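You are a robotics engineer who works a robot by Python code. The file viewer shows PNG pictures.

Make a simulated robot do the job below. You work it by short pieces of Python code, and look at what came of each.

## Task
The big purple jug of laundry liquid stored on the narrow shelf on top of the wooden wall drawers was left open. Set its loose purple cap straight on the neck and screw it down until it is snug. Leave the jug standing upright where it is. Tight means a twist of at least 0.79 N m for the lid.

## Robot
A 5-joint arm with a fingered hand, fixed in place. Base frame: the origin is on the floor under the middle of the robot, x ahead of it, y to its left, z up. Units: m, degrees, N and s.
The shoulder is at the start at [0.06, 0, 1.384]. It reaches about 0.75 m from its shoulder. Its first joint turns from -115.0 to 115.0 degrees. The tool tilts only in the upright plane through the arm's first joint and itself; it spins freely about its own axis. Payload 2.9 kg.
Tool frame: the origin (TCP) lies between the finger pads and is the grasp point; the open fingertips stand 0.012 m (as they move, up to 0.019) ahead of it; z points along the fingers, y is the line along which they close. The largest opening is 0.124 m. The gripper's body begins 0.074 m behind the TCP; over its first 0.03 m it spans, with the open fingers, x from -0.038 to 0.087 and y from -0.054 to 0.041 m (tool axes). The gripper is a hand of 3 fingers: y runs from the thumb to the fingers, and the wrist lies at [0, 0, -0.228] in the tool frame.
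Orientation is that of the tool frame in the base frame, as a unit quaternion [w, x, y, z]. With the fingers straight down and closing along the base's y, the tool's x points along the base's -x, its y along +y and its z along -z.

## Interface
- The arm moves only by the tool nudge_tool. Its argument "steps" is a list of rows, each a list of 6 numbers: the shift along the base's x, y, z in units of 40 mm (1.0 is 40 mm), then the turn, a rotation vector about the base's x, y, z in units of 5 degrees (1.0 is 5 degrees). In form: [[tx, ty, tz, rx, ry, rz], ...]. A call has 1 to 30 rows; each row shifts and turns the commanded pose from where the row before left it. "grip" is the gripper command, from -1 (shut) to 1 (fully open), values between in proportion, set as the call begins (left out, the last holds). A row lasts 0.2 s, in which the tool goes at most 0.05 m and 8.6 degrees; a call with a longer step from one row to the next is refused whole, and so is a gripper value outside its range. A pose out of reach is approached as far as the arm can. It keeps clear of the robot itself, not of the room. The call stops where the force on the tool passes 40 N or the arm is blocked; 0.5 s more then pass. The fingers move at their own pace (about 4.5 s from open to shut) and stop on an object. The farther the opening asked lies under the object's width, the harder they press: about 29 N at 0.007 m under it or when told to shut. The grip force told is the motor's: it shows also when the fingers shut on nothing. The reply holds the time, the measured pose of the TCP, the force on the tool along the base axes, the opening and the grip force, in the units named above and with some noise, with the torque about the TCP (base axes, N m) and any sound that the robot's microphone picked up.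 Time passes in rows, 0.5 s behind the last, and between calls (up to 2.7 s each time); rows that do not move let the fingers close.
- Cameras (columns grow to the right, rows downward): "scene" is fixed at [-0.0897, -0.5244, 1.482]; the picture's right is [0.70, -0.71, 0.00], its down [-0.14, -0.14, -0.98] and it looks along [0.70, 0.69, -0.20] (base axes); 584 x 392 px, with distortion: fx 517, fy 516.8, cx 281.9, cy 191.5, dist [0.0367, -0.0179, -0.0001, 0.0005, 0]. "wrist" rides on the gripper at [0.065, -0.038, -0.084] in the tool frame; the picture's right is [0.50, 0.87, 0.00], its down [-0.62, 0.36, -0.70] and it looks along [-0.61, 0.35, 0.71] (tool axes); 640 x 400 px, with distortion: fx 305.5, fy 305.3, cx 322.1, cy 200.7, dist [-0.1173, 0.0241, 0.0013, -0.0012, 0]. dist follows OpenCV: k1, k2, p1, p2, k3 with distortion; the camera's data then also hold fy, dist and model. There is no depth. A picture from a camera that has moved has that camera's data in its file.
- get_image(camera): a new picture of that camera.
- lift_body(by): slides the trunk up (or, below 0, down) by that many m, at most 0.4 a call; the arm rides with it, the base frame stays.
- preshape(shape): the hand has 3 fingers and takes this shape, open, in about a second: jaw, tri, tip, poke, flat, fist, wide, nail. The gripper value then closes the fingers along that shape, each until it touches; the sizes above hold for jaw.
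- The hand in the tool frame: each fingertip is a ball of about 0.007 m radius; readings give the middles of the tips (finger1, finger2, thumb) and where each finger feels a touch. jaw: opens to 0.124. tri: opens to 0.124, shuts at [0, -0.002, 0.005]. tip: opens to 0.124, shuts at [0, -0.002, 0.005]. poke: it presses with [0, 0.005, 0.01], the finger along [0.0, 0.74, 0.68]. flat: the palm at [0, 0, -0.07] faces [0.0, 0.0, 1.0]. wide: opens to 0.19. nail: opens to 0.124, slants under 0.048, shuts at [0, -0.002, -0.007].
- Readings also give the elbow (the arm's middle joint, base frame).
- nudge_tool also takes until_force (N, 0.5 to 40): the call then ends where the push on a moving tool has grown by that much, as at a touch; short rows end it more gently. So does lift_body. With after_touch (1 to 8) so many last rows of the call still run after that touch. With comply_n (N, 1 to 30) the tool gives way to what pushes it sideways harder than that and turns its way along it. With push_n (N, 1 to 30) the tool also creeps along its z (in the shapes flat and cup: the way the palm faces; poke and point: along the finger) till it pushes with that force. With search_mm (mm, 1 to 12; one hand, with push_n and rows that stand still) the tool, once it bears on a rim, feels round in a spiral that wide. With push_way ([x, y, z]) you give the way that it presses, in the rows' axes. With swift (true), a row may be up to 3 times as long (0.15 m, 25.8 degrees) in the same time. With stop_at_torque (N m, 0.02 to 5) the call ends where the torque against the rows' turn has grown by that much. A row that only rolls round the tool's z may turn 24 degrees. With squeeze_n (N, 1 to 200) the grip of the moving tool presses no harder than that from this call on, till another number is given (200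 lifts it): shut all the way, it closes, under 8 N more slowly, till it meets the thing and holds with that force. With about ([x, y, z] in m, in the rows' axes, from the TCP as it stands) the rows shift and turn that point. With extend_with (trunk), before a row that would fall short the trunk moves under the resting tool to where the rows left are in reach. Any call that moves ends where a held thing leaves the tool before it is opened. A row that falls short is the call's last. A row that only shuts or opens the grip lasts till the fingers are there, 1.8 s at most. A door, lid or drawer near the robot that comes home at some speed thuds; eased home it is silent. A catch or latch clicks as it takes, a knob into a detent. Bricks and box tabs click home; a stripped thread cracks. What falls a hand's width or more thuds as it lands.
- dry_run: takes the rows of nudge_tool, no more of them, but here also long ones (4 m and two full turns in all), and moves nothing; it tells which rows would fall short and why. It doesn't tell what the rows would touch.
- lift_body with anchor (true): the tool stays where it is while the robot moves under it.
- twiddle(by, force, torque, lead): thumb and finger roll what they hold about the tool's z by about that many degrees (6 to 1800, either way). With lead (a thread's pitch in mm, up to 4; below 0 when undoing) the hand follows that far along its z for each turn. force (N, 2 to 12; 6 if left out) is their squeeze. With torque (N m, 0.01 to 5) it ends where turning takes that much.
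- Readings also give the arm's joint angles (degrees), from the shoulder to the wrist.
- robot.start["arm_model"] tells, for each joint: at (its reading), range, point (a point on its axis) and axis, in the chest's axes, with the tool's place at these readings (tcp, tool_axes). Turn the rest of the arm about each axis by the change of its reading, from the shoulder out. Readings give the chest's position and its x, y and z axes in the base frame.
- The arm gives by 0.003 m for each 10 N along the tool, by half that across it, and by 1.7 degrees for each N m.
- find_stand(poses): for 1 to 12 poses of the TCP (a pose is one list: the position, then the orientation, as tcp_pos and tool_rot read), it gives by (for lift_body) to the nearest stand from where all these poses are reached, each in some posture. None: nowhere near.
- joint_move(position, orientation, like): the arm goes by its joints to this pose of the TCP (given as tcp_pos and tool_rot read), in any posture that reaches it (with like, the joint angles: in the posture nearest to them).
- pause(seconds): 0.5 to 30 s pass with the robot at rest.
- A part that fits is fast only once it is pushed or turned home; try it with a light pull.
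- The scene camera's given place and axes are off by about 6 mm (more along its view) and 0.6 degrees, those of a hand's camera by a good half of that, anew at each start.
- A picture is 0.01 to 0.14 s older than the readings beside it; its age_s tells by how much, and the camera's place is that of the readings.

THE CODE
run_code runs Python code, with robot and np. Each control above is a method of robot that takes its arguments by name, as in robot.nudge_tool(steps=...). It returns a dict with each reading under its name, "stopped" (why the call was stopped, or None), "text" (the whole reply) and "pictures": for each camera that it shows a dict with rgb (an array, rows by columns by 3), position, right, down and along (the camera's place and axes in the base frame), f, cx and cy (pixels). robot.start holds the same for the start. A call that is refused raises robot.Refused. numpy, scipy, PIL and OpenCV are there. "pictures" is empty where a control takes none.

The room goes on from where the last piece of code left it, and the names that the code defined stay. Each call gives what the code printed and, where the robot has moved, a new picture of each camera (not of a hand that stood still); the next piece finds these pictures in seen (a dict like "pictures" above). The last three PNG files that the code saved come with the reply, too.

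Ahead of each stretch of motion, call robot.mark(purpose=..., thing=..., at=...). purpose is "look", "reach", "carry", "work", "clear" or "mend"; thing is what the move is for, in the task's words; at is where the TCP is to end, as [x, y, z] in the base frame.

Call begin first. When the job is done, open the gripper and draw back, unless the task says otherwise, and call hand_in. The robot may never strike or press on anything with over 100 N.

Request:
begin()

```text
The code runs in /workdir/runs/start0.
t: 0.0
tcp_pos: [0.2908, 0.1182, 1.4493]
tool_rot: [0.0, 0.0, 1.0, -0.001]
contact_force: [1.4, 0.1, 0.7]
moment: [0.0, -0.01, -0.02]
opening: 0.1236
gripper_force: 0.1
shape: jaw
fingertips: [[0.0595, 0.0349, 0.0044], [-0.0587, 0.0337, 0.0046], [0.0002, -0.0691, 0.0044]]
joint angles: [-26.7, -0.5, 0.0, 99.0, 0.0, 81.5, -63.3]
elbow: [0.0854, 0.013, 1.6769]
trunk travel left (down, up): [-0.925, 0.065]
chest position: [-0.0014, 0.0016, 1.3843]
chest axes: [[1.0, -0.0002, 0.0002], [0.0002, 1.0, -0.0014], [-0.0002, 0.0014, 1.0]]
at 0 s; pictures: scene, wrist
```

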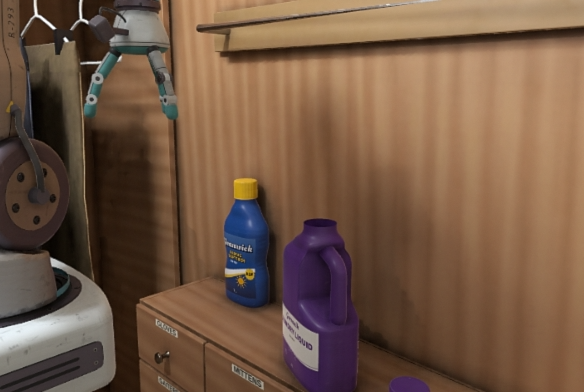

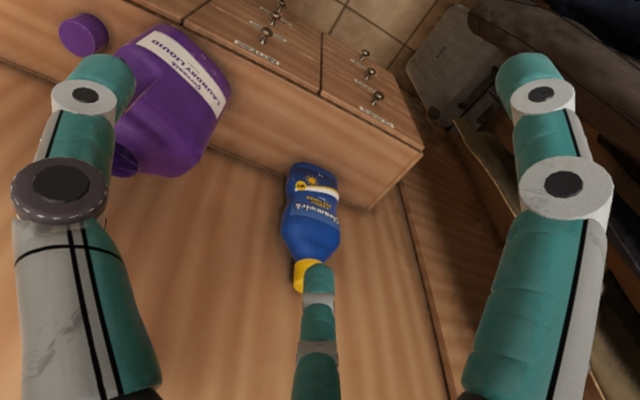

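```python
import cv2, json
from PIL import Image
s=robot.start
for k,v in s.items():
    if k!='pictures': print(k,':',v)
for c,p in s['pictures'].items():
    print(c,{k:v for k,v in p.items() if k!='rgb'})
def save(p,name,box=None,scale=2):
    im=Image.fromarray(np.asarray(p['rgb']).astype(np.uint8))
    if box: im=im.crop(box)
    im=im.resize((int(im.width*scale),int(im.height*scale)),Image.BICUBIC); im.save(name)
save(s['pictures']['scene'],'a.png',(200,160,460,392),5)
save(s['pictures']['wrist'],'b.png',(0,0,320,220),4)
```

```text
stopped : None
text : t: 0.0
tcp_pos: [0.2908, 0.1182, 1.4493]
tool_rot: [0.0, 0.0, 1.0, -0.001]
contact_force: [1.4, 0.1, 0.7]
moment: [0.0, -0.01, -0.02]
opening: 0.1236
gripper_force: 0.1
shape: jaw
fingertips: [[0.0595, 0.0349, 0.0044], [-0.0587, 0.0337, 0.0046], [0.0002, -0.0691, 0.0044]]
joint angles: [-26.7, -0.5, 0.0, 99.0, 0.0, 81.5, -63.3]
elbow: [0.0854, 0.013, 1.6769]
trunk travel left (down, up): [-0.925, 0.065]
chest position: [-0.0014, 0.0016, 1.3843]
chest axes: [[1.0, -0.0002, 0.0002], [0.0002, 1.0, -0.0014], [-0.0002, 0.0014, 1.0]]
t : 0.0
tcp_pos : [0.2908, 0.1182, 1.4493]
tool_rot : [0.0, 0.0, 1.0, -0.001]
contact_force : [1.4, 0.1, 0.7]
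moment : [0.0, -0.01, -0.02]
opening : 0.1236
gripper_force : 0.1
shape : jaw
fingertips : [[0.0595, 0.0349, 0.0044], [-0.0587, 0.0337, 0.0046], [0.0002, -0.0691, 0.0044]]
joint angles : [-26.7, -0.5, 0.0, 99.0, 0.0, 81.5, -63.3]
elbow : [0.0854, 0.013, 1.6769]
trunk travel left (down, up) : [-0.925, 0.065]
chest position : [-0.0014, 0.0016, 1.3843]
chest axes : [[1.0, -0.0002, 0.0002], [0.0002, 1.0, -0.0014], [-0.0002, 0.0014, 1.0]]
arm_model : {'at': [-26.72, -0.52, 0.0, 99.0, 0.0, 81.51, -63.26], 'range': [[-112.0, 112.0], [-18.0, 155.0], [0.0, 0.0], [2.0, 147.0], [0.0, 0.0], [-115.0, 115.0], [-172.0, 172.0]], 'point': [[0.0603, -0.0018, -0.0999], [0.0603, -0.002, 0.0001], [0.0596, -0.0024, 0.0882], [0.0874, 0.0112, 0.2942], [0.1557, 0.0456, 0.3161], [0.2916, 0.114, 0.2935], [0.2916, 0.1141, 0.2235]], 'axis': [[-0.0002, 0.0014, -1.0], [-0.4497, 0.8932, 0.0014], [0.0, 0.0, 0.0], [-0.4497, 0.8932, 0.0014], [0.0, 0.0, 0.0], [-0.4497, 0.8932, 0.0014], [-0.0001, 0.0015, -1.0]], 'slides': [False, False, False, False, False, False, False], 'tcp': [0.2916, 0.1144, 0.0654], 'tool_axes': [[-1.0, 0.0002, 0.0001], [0.0002, 1.0, 0.0015], [-0.0001, 0.0015, -1.0]]}
scene {'position': array([-0.0897, -0.5244,  1.482 ]), 'right': array([ 0.7027, -0.7115,  0.    ]), 'down': array([-0.1433, -0.1415, -0.9795]), 'along': array([ 0.6969,  0.6883, -0.2014]), 'f': 517.0, 'cx': 281.9, 'cy': 191.5, 'fy': 516.8, 'dist': array([ 0.0367, -0.0179, -0.0001,  0.0005,  0.    ]), 'model': 'radial', 'age_s': 0.128}
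wrist {'position': array([0.2258, 0.081 , 1.5328]), 'right': array([-0.5   ,  0.8659, -0.0032]), 'down': array([0.6161, 0.3584, 0.7013]), 'along': array([ 0.6085,  0.3487, -0.7128]), 'f': 305.5, 'cx': 322.1, 'cy': 200.7, 'fy': 305.3, 'dist': array([-0.1173,  0.0241,  0.0013, -0.0012,  0.    ]), 'model': 'radial', 'age_s': 0.122}
at 0 s; pictures: a.png, b.png
```

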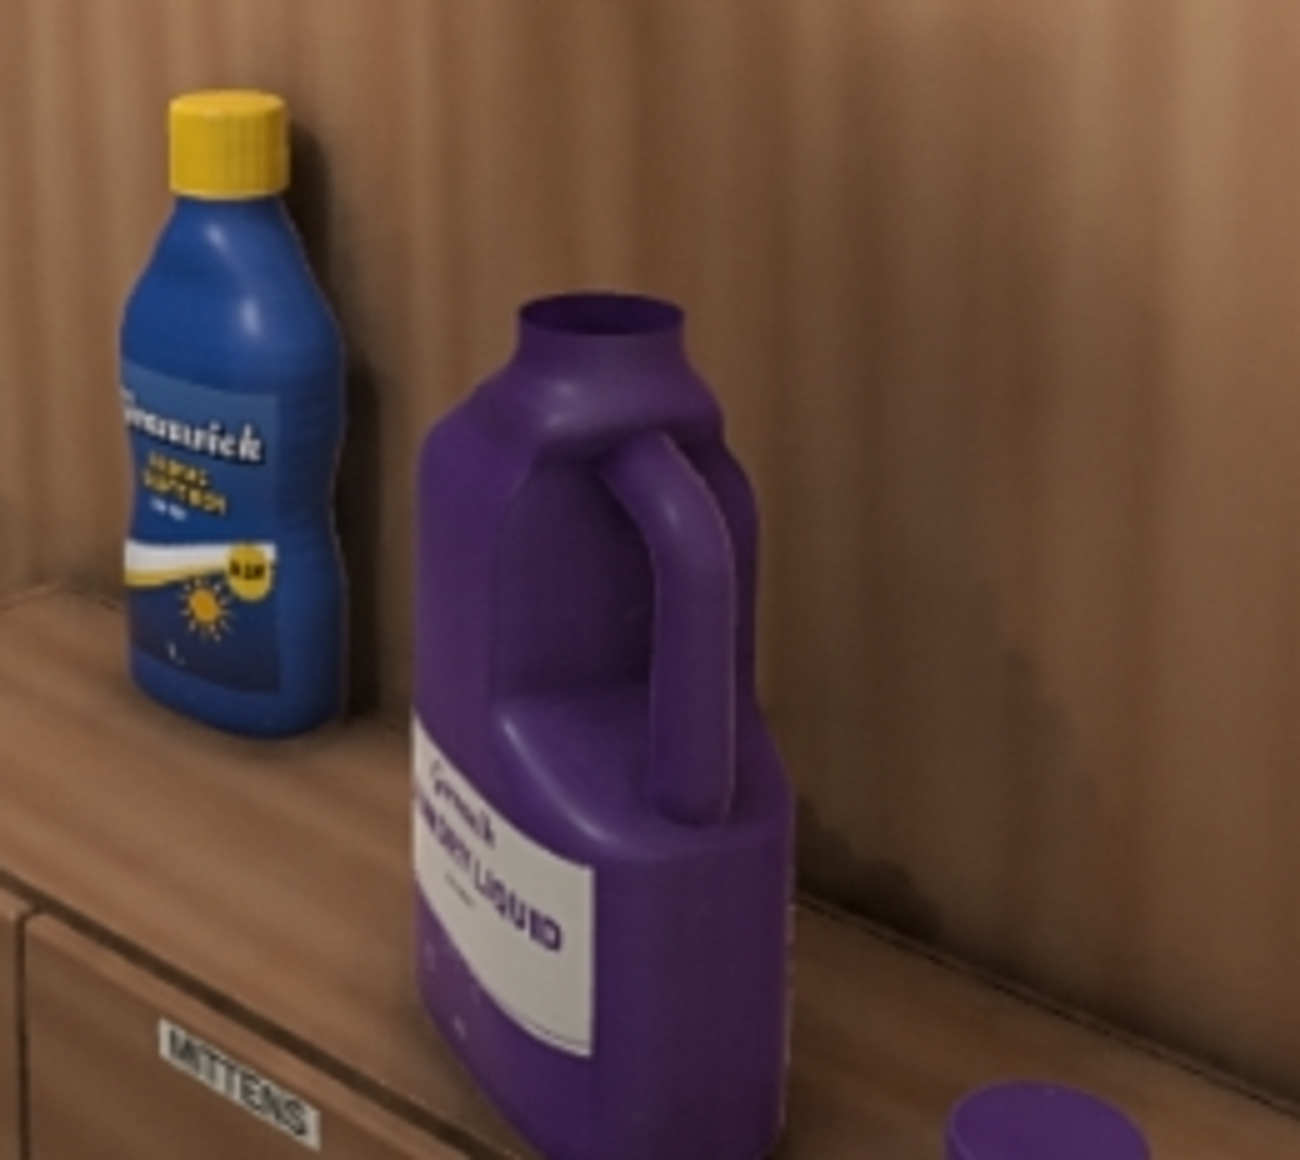

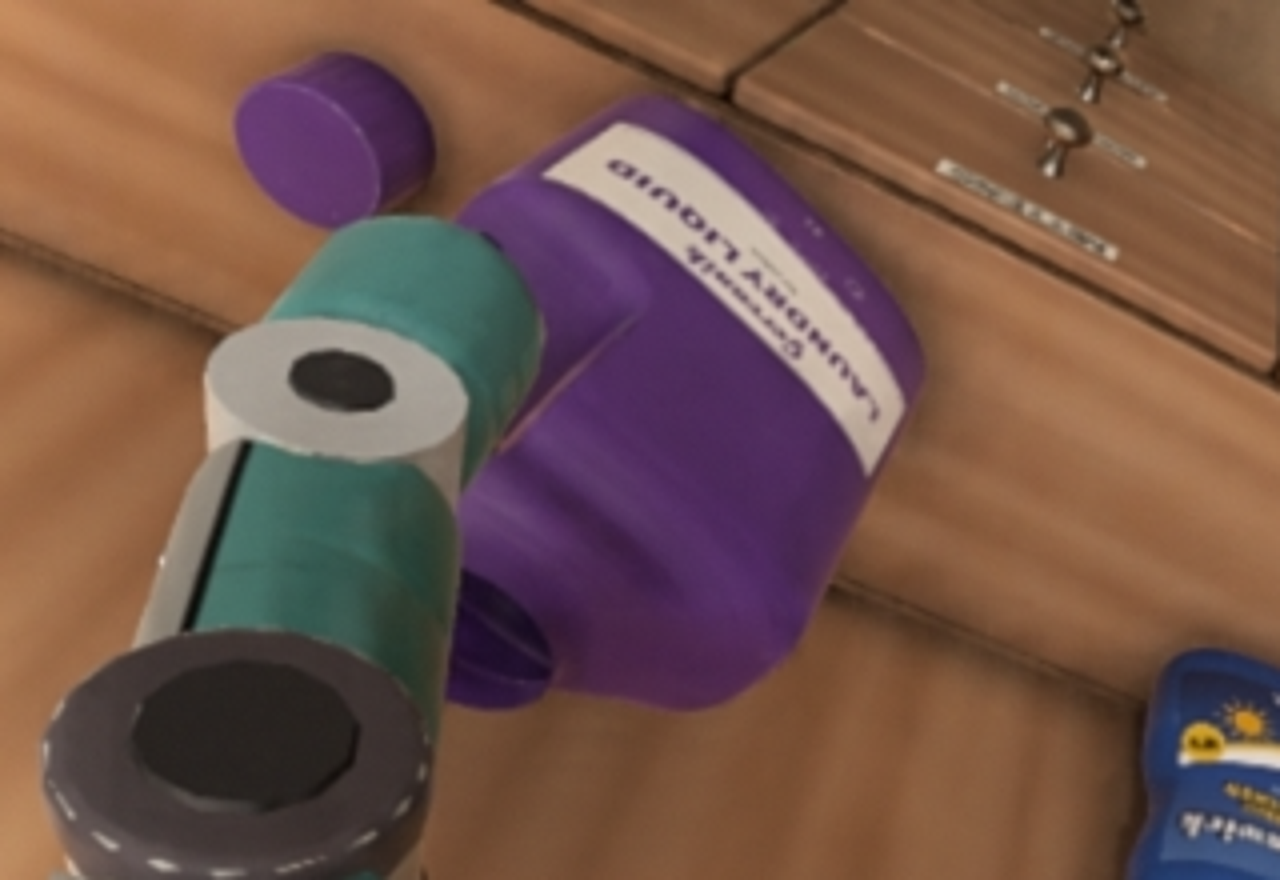

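```python
from scipy.spatial.transform import Rotation as Rot
from scipy.optimize import least_squares
np.set_printoptions(precision=4,suppress=True)
def K(p): return np.array([[p['f'],0,p['cx']],[0,p['fy'],p['cy']],[0,0,1.]])
def RC(p): return np.array([p['right'],p['down'],p['along']])
def ray(p,uv):
    x=cv2.undistortPointsIter(np.array([[uv]],float),K(p),np.array(p['dist'],float),None,None,(3,100,1e-10))[0,0]
    d=RC(p).T@np.array([x[0],x[1],1.]); return np.array(p['position']),d/np.linalg.norm(d)
def proj(p,X):
    X=np.atleast_2d(X); Xc=(X-np.array(p['position']))@RC(p).T
    return cv2.projectPoints(Xc.astype(float),np.zeros(3),np.zeros(3),K(p),np.array(p['dist'],float))[0][:,0]
def tri(*obs):
    A=np.zeros((3,3));b=np.zeros(3);rs=[ray(p,uv) for p,uv in obs]
    for o,d in rs:
        M=np.eye(3)-np.outer(d,d);A+=M;b+=M@o
    X=np.linalg.solve(A,b)
    return X,[round(float(np.linalg.norm(np.cross(X-o,d))),4) for o,d in rs]
def onplane(p,uv,val,ax=2):
    o,d=ray(p,uv); return o+d*(val-o[ax])/d[ax]
S0=s['pictures']['scene'];W0=s['pictures']['wrist']
try: ray(S0,(1,1))
except Exception as e:
    print(e)
    def ray(p,uv):
        k1,k2,p1,p2,k3=p['dist']; xd=(uv[0]-p['cx'])/p['f']; yd=(uv[1]-p['cy'])/p['fy']; x,y=xd,yd
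        for i in range(60):
            r2=x*x+y*y; f=1+k1*r2+k2*r2*r2+k3*r2**3
            x,y=(xd-2*p1*x*y-p2*(r2+2*x*x))/f,(yd-p1*(r2+2*y*y)-2*p2*x*y)/f
        d=RC(p).T@np.array([x,y,1.]); return np.array(p['position']),d/np.linalg.norm(d)
print('cap top',tri((S0,(409,387.5)),(W0,(76.5,38))))
print('neck',tri((S0,(320,222)),(W0,(118,158))))
print('yellow top',tri((S0,(245.5,180)),(W0,(306,285))))
print('shelf front corner',tri((S0,(138,299)),(W0,(423,153))))
print('shelf back corner',tri((S0,(211,277)),(W0,(369,209))))
print('drawer gap',tri((S0,(205.5,341)),(W0,(320,94))))
print('knob',tri((S0,(159,357)),(W0,(378,96))))
print(proj(S0,np.array(s['tcp_pos'])+np.array([[-.0595,.0349,-.0044],[.0587,.0337,-.0046],[0,-.0691,-.0044]])))
save(S0,'a.png',None,2.5); save(W0,'b.png',None,2.2)
```

```text
cap top (array([ 0.5118, -0.1847,  1.0622]), [0.0014, 0.0014])
neck (array([ 0.5043, -0.02  ,  1.2731]), [0.001, 0.001])
yellow top (array([0.6073, 0.2708, 1.2889]), [0.0008, 0.0008])
shelf front corner (array([0.4369, 0.4354, 1.0292]), [0.0025, 0.0025])
shelf back corner (array([0.6357, 0.4423, 1.0209]), [0.0053, 0.0053])
drawer gap (array([0.437 , 0.1956, 1.0191]), [0.0013, 0.0013])
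knob (array([0.4088, 0.3133, 0.9523]), [0.0018, 0.0018])
[[ 90.8834 112.9119]
 [167.1313 110.3079]
 [172.7084 114.4056]]
at 0 s; pictures: a.png, b.png
```

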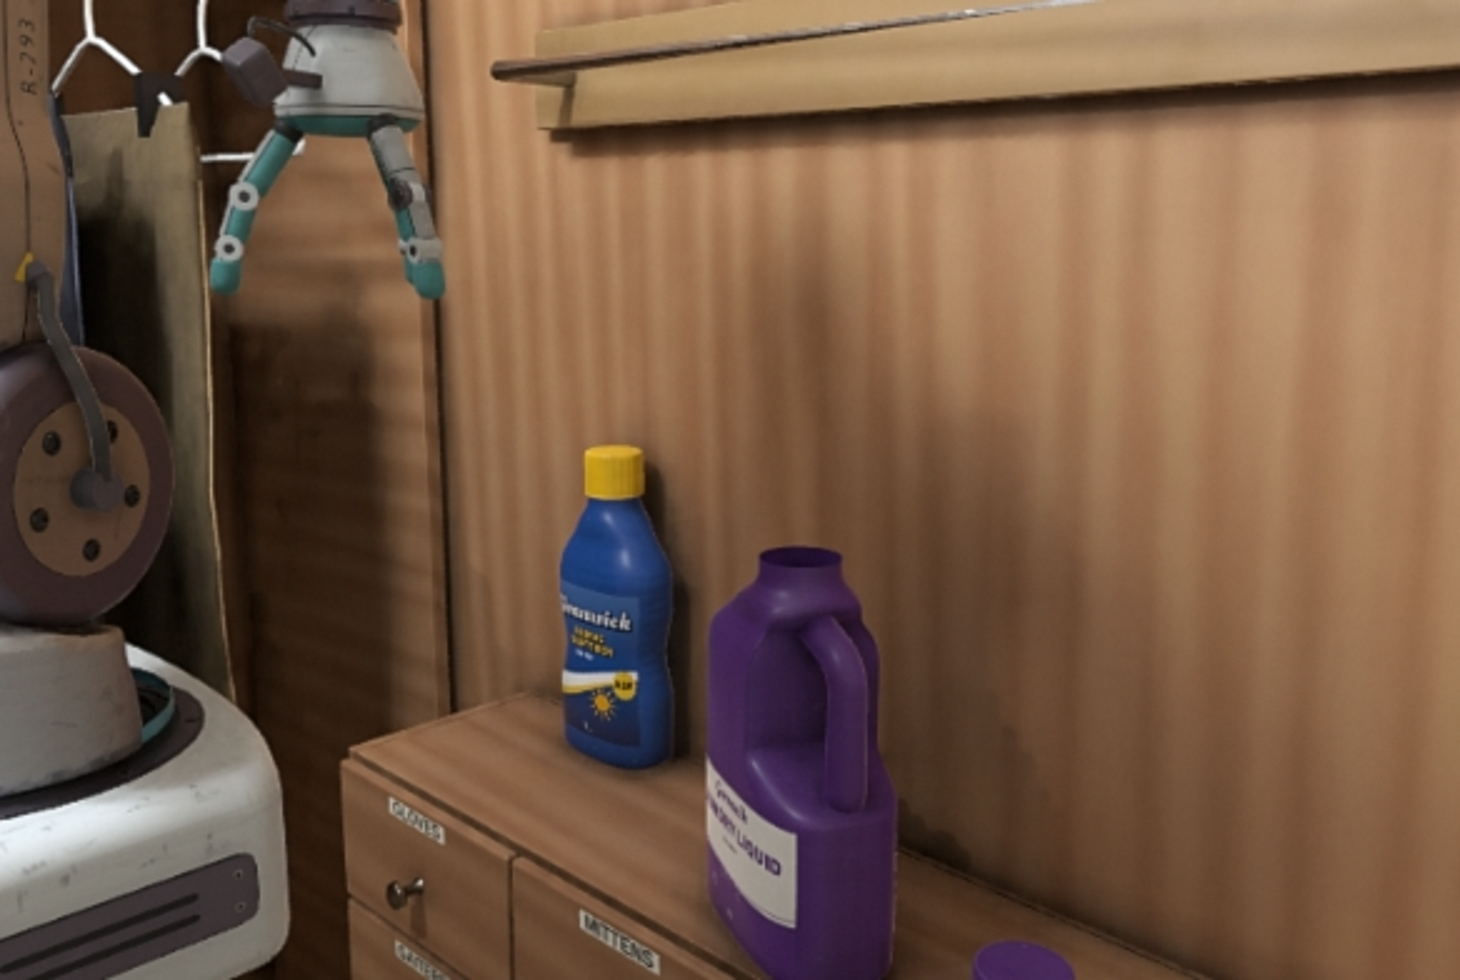

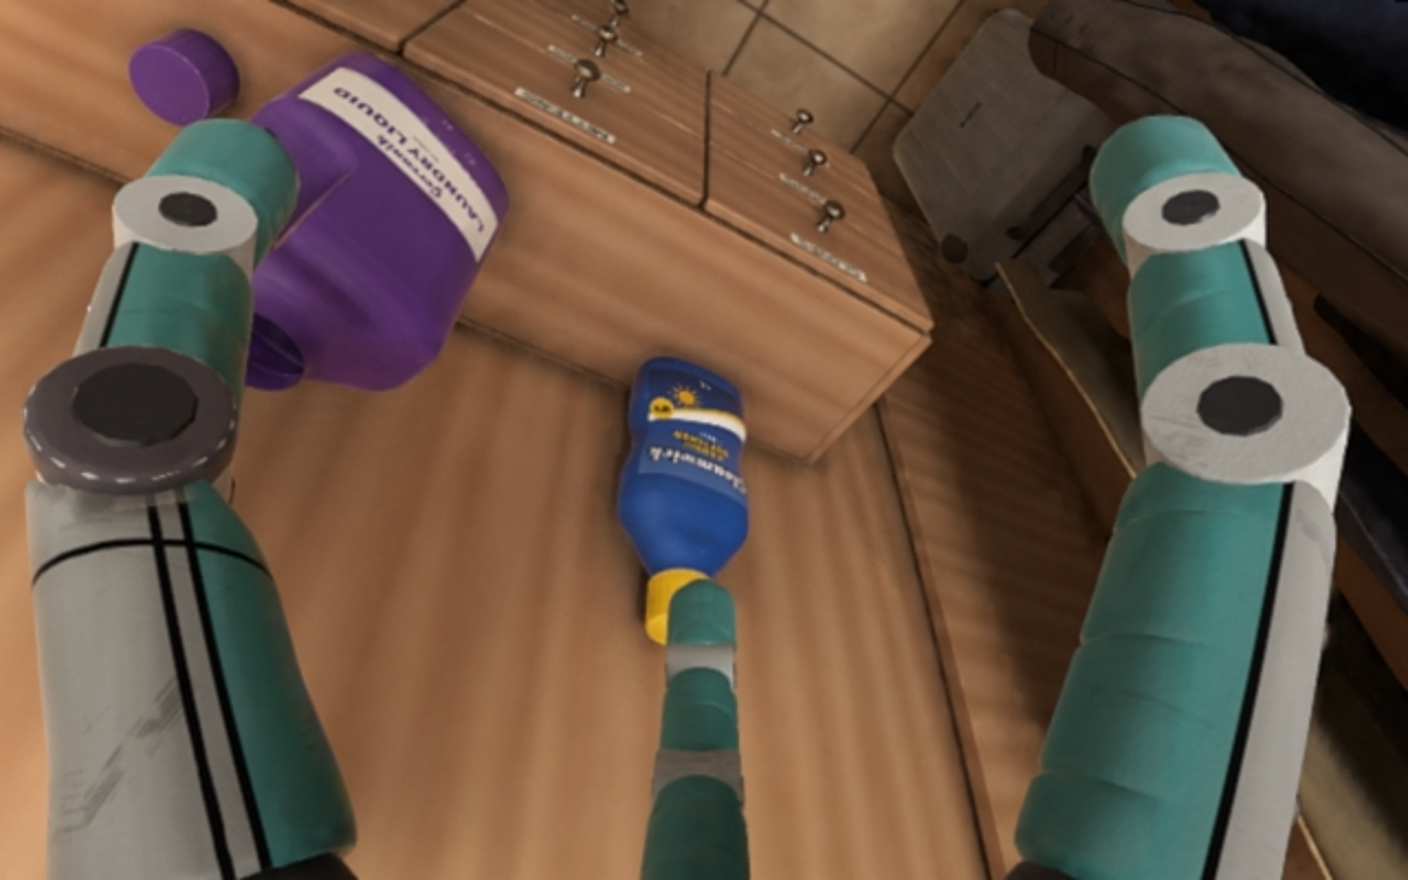

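```python
for uv in [(215,51),(215,13),(229,31),(580,28)]:
    print('wall',uv,onplane(S0,uv,0.635,0))
y=onplane(S0,(229,31),0.625,0)[1]
print('rail end',onplane(S0,(199,28),y,1))
for uv in [(360,340),(470,385)]: print('back edge',onplane(S0,uv,1.028))
for uv in [(0,58),(210,146),(285,176)]: print('back edge w',onplane(W0,uv,1.028))
for uv in [(163,24),(180,30),(228,82),(231,92)]: print('jug base w',onplane(W0,uv,1.033))
for uv in [(284,358),(306,389),(357,388)]: print('jug base s',onplane(S0,uv,1.033))
print('label corners',tri((S0,(318.5,333.5)),(W0,(135.7,43.7))),tri((S0,(318,371)),(W0,(155,30.5))),tri((S0,(283,303)),(W0,(217.5,118.5))))
q0=[0,0,1,0]
print(robot.find_stand(poses=[[0.512,-0.185,1.05]+q0,[0.512,-0.185,1.34]+q0,[0.504,-0.02,1.34]+q0,[0.504,-0.02,1.27]+q0])['text'])
p0=np.array(s['tcp_pos'])
wp=[p0,[0.40,-0.07,1.38],[0.49,-0.19,1.25],[0.512,-0.185,1.12],[0.512,-0.185,1.05],[0.512,-0.185,1.33],[0.504,-0.02,1.33]]
print(robot.dry_run(steps=[list((np.array(b)-np.array(a))/0.04)+[0,0,0] for a,b in zip(wp[:-1],wp[1:])])['text'])
```

```text
wall (215, 51) [0.635  0.3951 1.554 ]
wall (215, 13) [0.635  0.3916 1.6316]
wall (229, 31) [0.635  0.3465 1.5921]
wall (580, 28) [ 0.635  -0.3164  1.5483]
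rail end [0.5493 0.3345 1.5907]
back edge [ 0.6279 -0.0149  1.028 ]
back edge [ 0.6312 -0.2196  1.028 ]
back edge w [ 0.6345 -0.3331  1.028 ]
back edge w [0.6362 0.0566 1.028 ]
back edge w [0.6322 0.2216 1.028 ]
jug base w [ 0.4451 -0.0754  1.033 ]
jug base w [ 0.4418 -0.0491  1.033 ]
jug base w [0.4876 0.046  1.033 ]
jug base w [0.5025 0.0567 1.033 ]
jug base s [0.4793 0.0327 1.033 ]
jug base s [ 0.4384 -0.0538  1.033 ]
jug base s [ 0.4947 -0.1066  1.033 ]
label corners (array([ 0.4437, -0.073 ,  1.1283]), [0.0006, 0.0006]) (array([ 0.4436, -0.0728,  1.0686]), [0.0003, 0.0003]) (array([0.5052, 0.0577, 1.1169]), [0.0024, 0.0024])
by: None
every row is in reach
fingertips at the last pose, as now bent (base frame): [[0.445, 0.013, 1.325], [0.563, 0.013, 1.325], [0.504, -0.09, 1.325]]
at 0 s; pictures: scene, wrist
```

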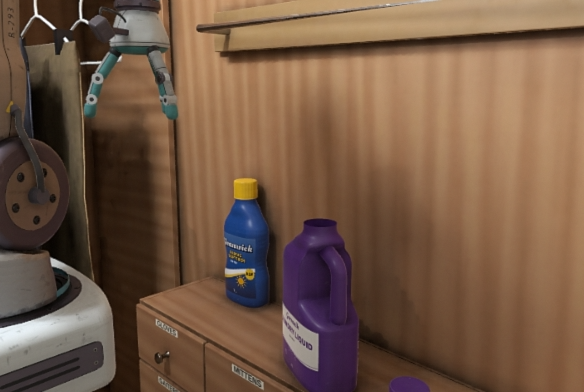

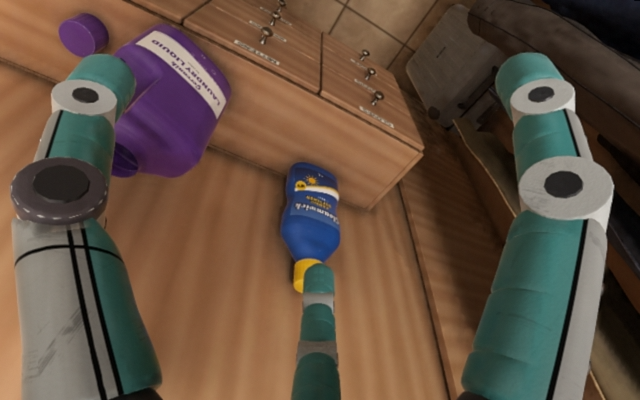

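```python
def avg(cam,n=6):
    ps=[robot.get_image(camera=cam)['pictures'][cam] for i in range(n)]
    p=dict(ps[-1]); p['rgb']=np.mean([np.asarray(q['rgb'],float) for q in ps],0)
    for k in ['position','right','down','along']: p[k]=np.mean([q[k] for q in ps],0)
    return p
S0=avg('scene');W0=avg('wrist')
save(S0,'a.png',(180,0,300,70),10)
save(S0,'b.png',(70,0,200,130),8)
save(S0,'c.png',(275,205,365,275),12)
print(W0['position'],W0['along'])
```

```text
[0.2258 0.081  1.5328] [ 0.6085  0.3487 -0.7128]
at 0 s; pictures: a.png, b.png, c.png
```

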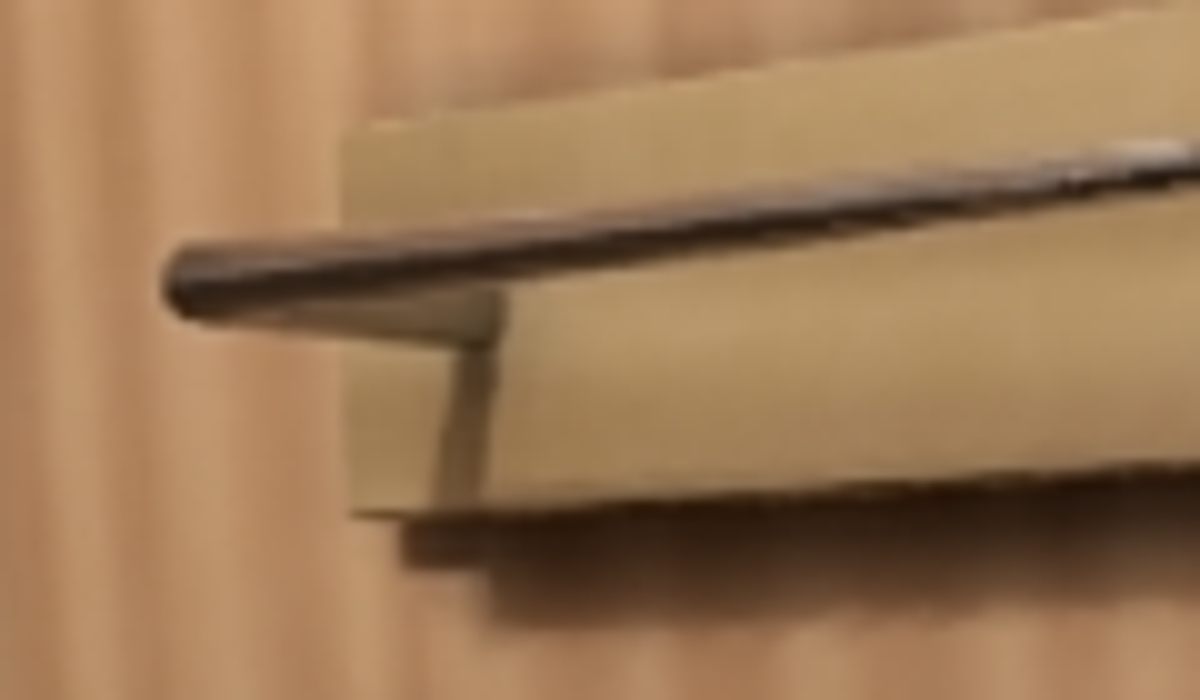

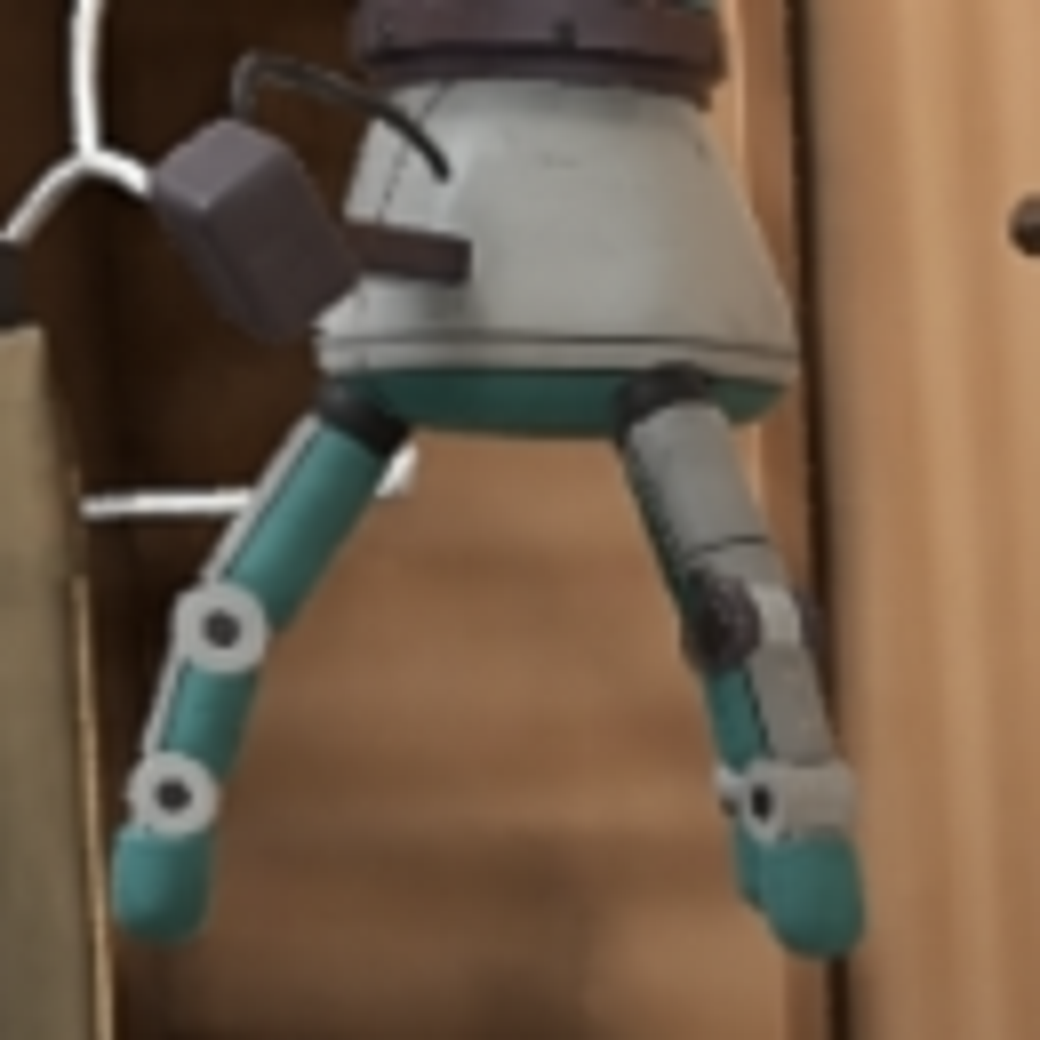

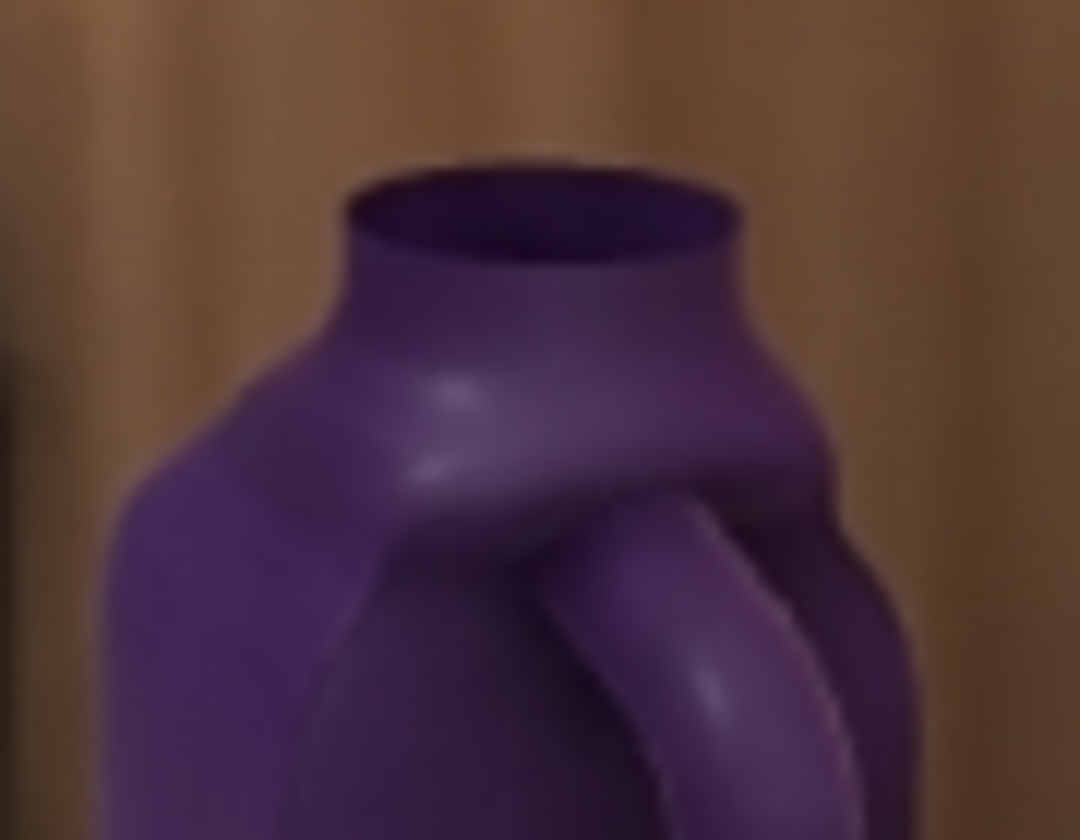

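```python
from scipy.interpolate import CubicSpline, PchipInterpolator
last=s
def show(r):
    global last; last=r
    print(r['text'])
def rows_path(pts,yaw=0,vmax=0.03,wmax=7.5,nmin=4):
    pts=np.array(pts,float)
    d=np.r_[0,np.cumsum(np.linalg.norm(np.diff(pts,axis=0),axis=1))]
    f=PchipInterpolator(d,pts) if len(pts)>2 else (lambda t: pts[0]+np.outer(t/d[-1],pts[1]-pts[0]))
    P=f(np.linspace(0,d[-1],400)); L=np.r_[0,np.cumsum(np.linalg.norm(np.diff(P,axis=0),axis=1))]
    n=int(min(30,max(nmin,np.ceil(1.4*L[-1]/vmax),np.ceil(1.4*abs(yaw)/wmax))))
    w=np.sin(np.pi*(np.arange(n)+.5)/n)**0.6; u=np.r_[0,np.cumsum(w)]/w.sum()
    Q=np.array([np.interp(u*L[-1],L,P[:,i]) for i in range(3)]).T
    return [[float(x) for x in (Q[i+1]-Q[i])/0.04]+[0,0,float((u[i+1]-u[i])*yaw/5)] for i in range(n)]
robot.mark(purpose='reach',thing='purple cap',at=[0.512,-0.185,1.053])
A=[0.425,-0.075,1.36]
r=robot.nudge_tool(steps=rows_path([s['tcp_pos'],A],vmax=0.035)); show(r)
S1=avg('scene');W1=avg('wrist')
save(W1,'a.png',None,2.2);save(S1,'b.png',None,2.2)
```

```text
t: 3.2
tcp_pos: [0.4248, -0.0765, 1.3603]
tool_rot: [0.0, 0.0, 1.0, -0.001]
contact_force: [0.5, -0.2, -0.6]
moment: [0.01, -0.02, 0.02]
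opening: 0.1236
gripper_force: 0.0
shape: jaw
fingertips: [[0.0595, 0.0349, 0.0044], [-0.0587, 0.0337, 0.0046], [0.0002, -0.0691, 0.0044]]
joint angles: [12.1, 23.7, 0.0, 87.5, 0.0, 68.7, -102.1]
elbow: [0.2037, -0.0316, 1.6402]
joints allow a turn about the tool's z of: [270.0, -70.0]
trunk travel left (down, up): [-0.925, 0.065]
chest position: [0.0013, 0.0006, 1.3843]
chest axes: [[1.0, 0.0, -0.0006], [0.0, 1.0, -0.0008], [0.0006, 0.0008, 1.0]]
at 3 s; pictures: scene, wrist, a.png, b.png
```

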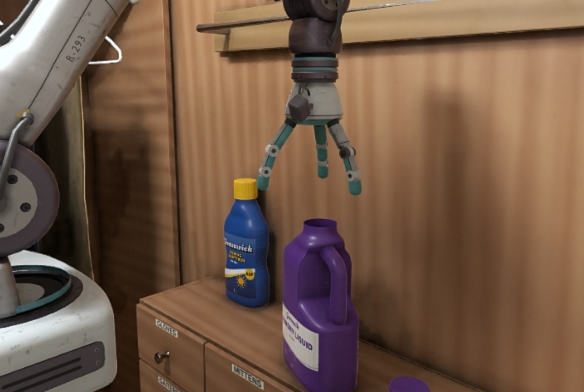

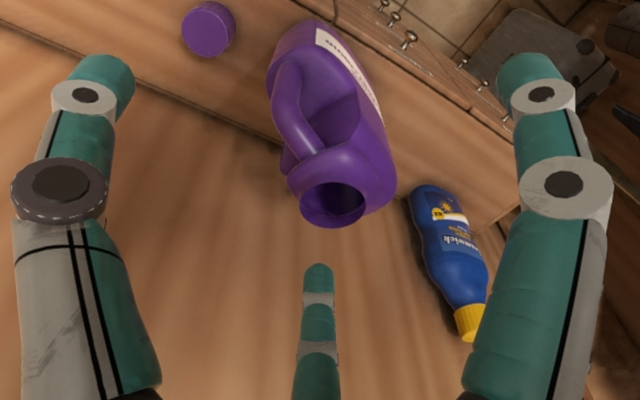

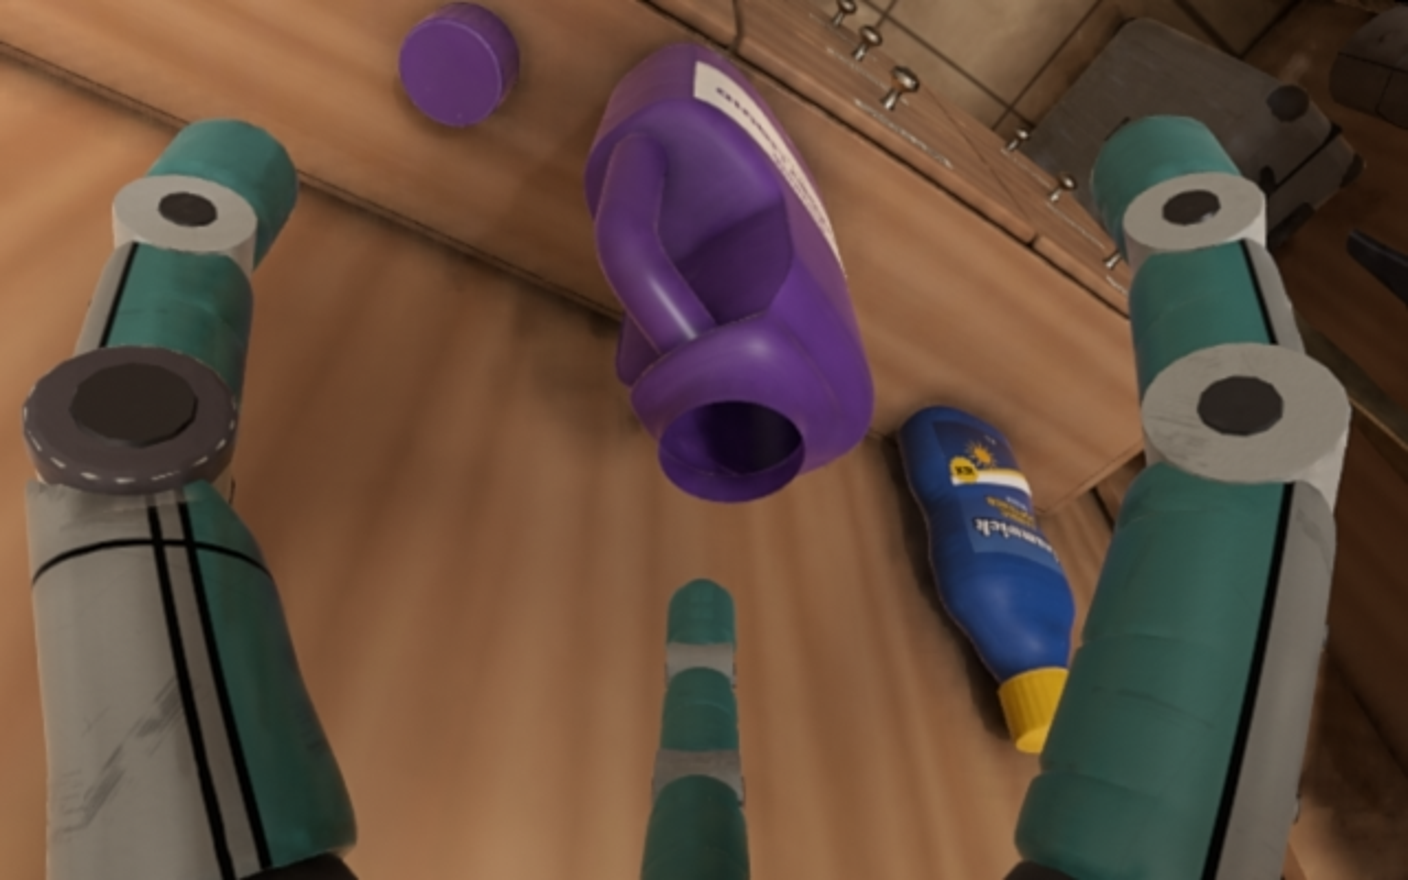

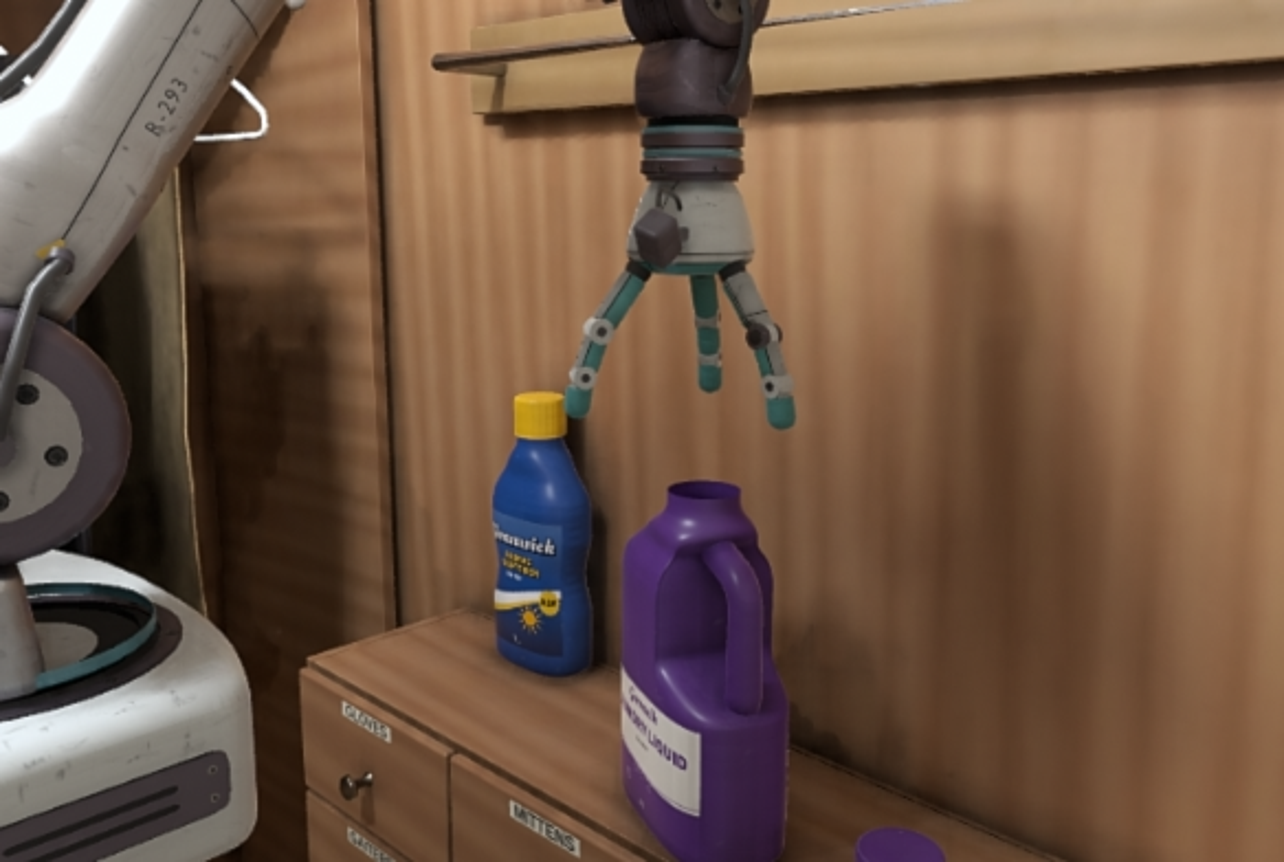

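```python
r1=r
def saveg(p,name,box,scale,curves=(),gamma=0.7):
    a=(255*(np.asarray(p['rgb'],float)/255)**gamma).clip(0,255).astype(np.uint8)
    im=Image.fromarray(a).crop(box); im=np.array(im.resize((im.width*scale,im.height*scale),Image.BICUBIC))
    for c in curves:
        for u,v in c:
            cv2.circle(im,(int(round((u+.5-box[0])*scale)),int(round((v+.5-box[1])*scale))),2,(0,255,0),-1)
    Image.fromarray(im).save(name)
def circ(c,rad,n=36):
    t=np.linspace(0,2*np.pi,n,endpoint=False); return np.array(c)+rad*np.c_[np.cos(t),np.sin(t),0*t]
saveg(W1,'a.png',(290,170,380,240),12)
saveg(W1,'b.png',(170,0,250,70),12)
saveg(W0,'c.png',(50,5,120,65),12)
```

```text
at 3 s; pictures: a.png, b.png, c.png
```

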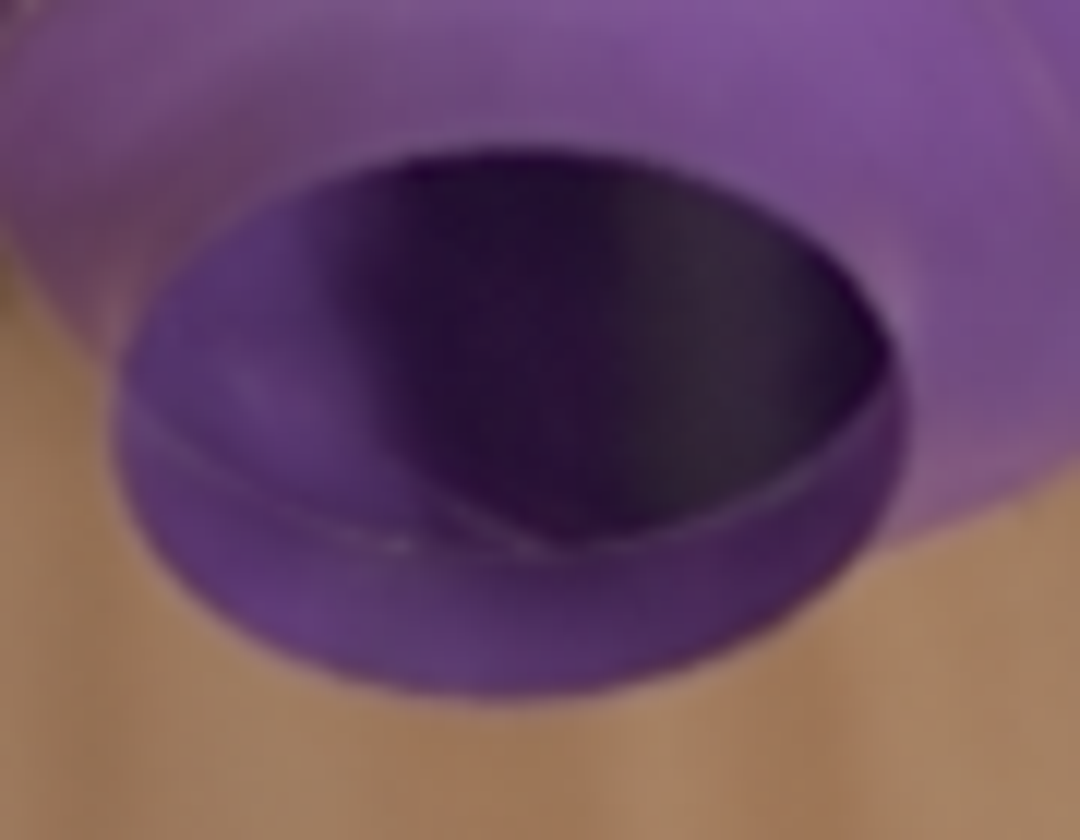

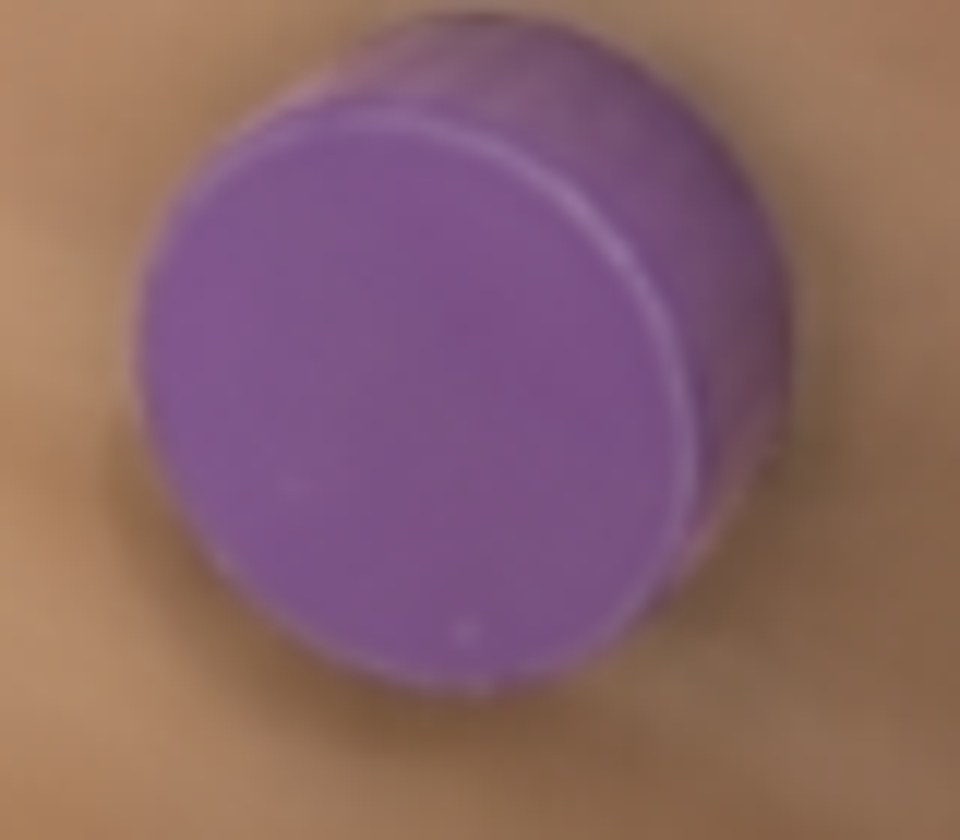

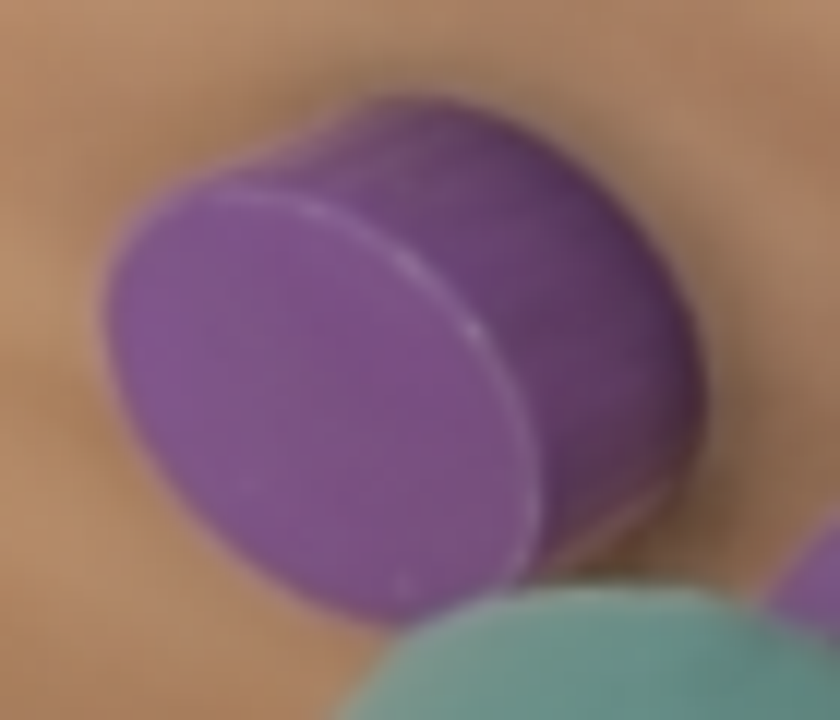

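```python
def px(pts,box,scale): return np.array(pts,float)/scale+np.array(box[:2])-.5
neckW1=px([(110,425),(135,330),(230,225),(380,158),(520,143),(680,168),(820,250),(895,350),(911,425),(870,550),(760,640),(620,693),(500,703),(350,682),(220,622),(140,530)],(290,170),12)
neckS=px([(343,213),(400,178),(480,163),(545,160),(640,168),(710,188),(744,215),(700,246),(620,262),(545,265),(460,259),(390,243)],(275,205),12)
neckW0=px([(470,572),(510,595),(540,630),(554,668),(540,697),(495,710),(455,703)],(0,0),4)
capW1=px([(133,350),(165,225),(260,130),(380,108),(500,140),(610,225),(680,340),(700,470),(670,590),(590,665),(470,697),(330,665),(220,575),(155,460)],(170,0),12)
capbW1=px([(420,20),(490,10),(600,40),(700,120),(770,225),(796,330)],(170,0),12)
capW0=px([(101,320),(130,235),(220,183),(320,200),(420,258),(495,340),(540,440),(545,520),(370,628),(280,595),(190,520),(125,420)],(50,5),12)
capbW0=px([(410,93),(500,115),(600,185),(680,290),(710,400)],(50,5),12)
capS=px([(946,1135),(965,1098),(1030,1080),(1100,1097),(1140,1125),(1151,1150)],(200,160),5)
def cres(p,uvs,c,rad):
    C=proj(p,circ(c,rad,720)); cen=C.mean(0); out=[]
    for uv in uvs:
        i=np.argmin(((C-uv)**2).sum(1)); t=C[(i+1)%720]-C[i-1]; n=np.array([t[1],-t[0]]);n/=np.linalg.norm(n)
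        if n@(C[i]-cen)<0:n=-n
        out.append(n@(uv-C[i]))
    return np.array(out)
def fit(obs,x0):
    f=least_squares(lambda x:np.concatenate([cres(p,u,x[:3],x[3]) for p,u in obs]),x0,x_scale=0.001,diff_step=1e-5)
    return f.x,np.std(f.fun)
print('neck W0W1',fit([(W1,neckW1),(W0,neckW0)],[.504,-.02,1.273,.026]))
print('neck all',fit([(W1,neckW1),(W0,neckW0),(S0,neckS)],[.504,-.02,1.273,.026]))
print('neck W1 S',fit([(W1,neckW1),(S0,neckS)],[.504,-.02,1.273,.026]))
c,_=fit([(W1,capW1),(W0,capW0)],[.512,-.185,1.062,.029]);print('cap W',c,_)
print('cap all',fit([(W1,capW1),(W0,capW0),(S0,capS)],[.512,-.185,1.062,.029]))
f=least_squares(lambda x:np.r_[cres(W1,capbW1,[c[0],c[1],x[0]],c[3]),cres(W0,capbW0,[c[0],c[1],x[0]],c[3])],[1.03],diff_step=1e-5);print(f.x,f.fun)
def tips(r):
    q=r['tool_rot'];R=Rot.from_quat([q[1],q[2],q[3],q[0]]).as_matrix(); return np.array(r['tcp_pos'])+np.array(r['fingertips'])@R.T
saveg(S1,'a.png',(240,0,380,210),6,[proj(S1,tips(r1)),proj(S1,np.array(r1['tcp_pos'])+np.array([[0,0,z] for z in (0,.074,.114,.15,.228)]))])
saveg(W1,'b.png',(0,0,640,400),2,[proj(W1,tips(r1))])
print('handle',tri((S0,(339,278)),(W1,(287,108))),tri((S0,(338,322)),(W1,(290,67))))
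```

```text
neck W0W1 (array([ 0.5027, -0.0223,  1.2769,  0.0261]), np.float64(0.2618897037437428))
neck all (array([ 0.5041, -0.0216,  1.2751,  0.0262]), np.float64(0.6000225501741802))
neck W1 S (array([ 0.5055, -0.0204,  1.2735,  0.0266]), np.float64(0.28614800602567014))
cap W [ 0.5134 -0.1853  1.0631  0.0281] 0.48311652560667157
cap all (array([ 0.5131, -0.1851,  1.063 ,  0.028 ]), np.float64(0.704779360467459))
[1.0223] [ 1.5525  1.6035  1.0923  0.343   0.3065  0.3488 -0.1592 -0.718  -1.0677
 -0.7216 -0.0504]
handle (array([ 0.481 , -0.0785,  1.2043]), [0.0001, 0.0001]) (array([ 0.4713, -0.086 ,  1.1408]), [0.0, 0.0])
at 3 s; pictures: a.png, b.png
```

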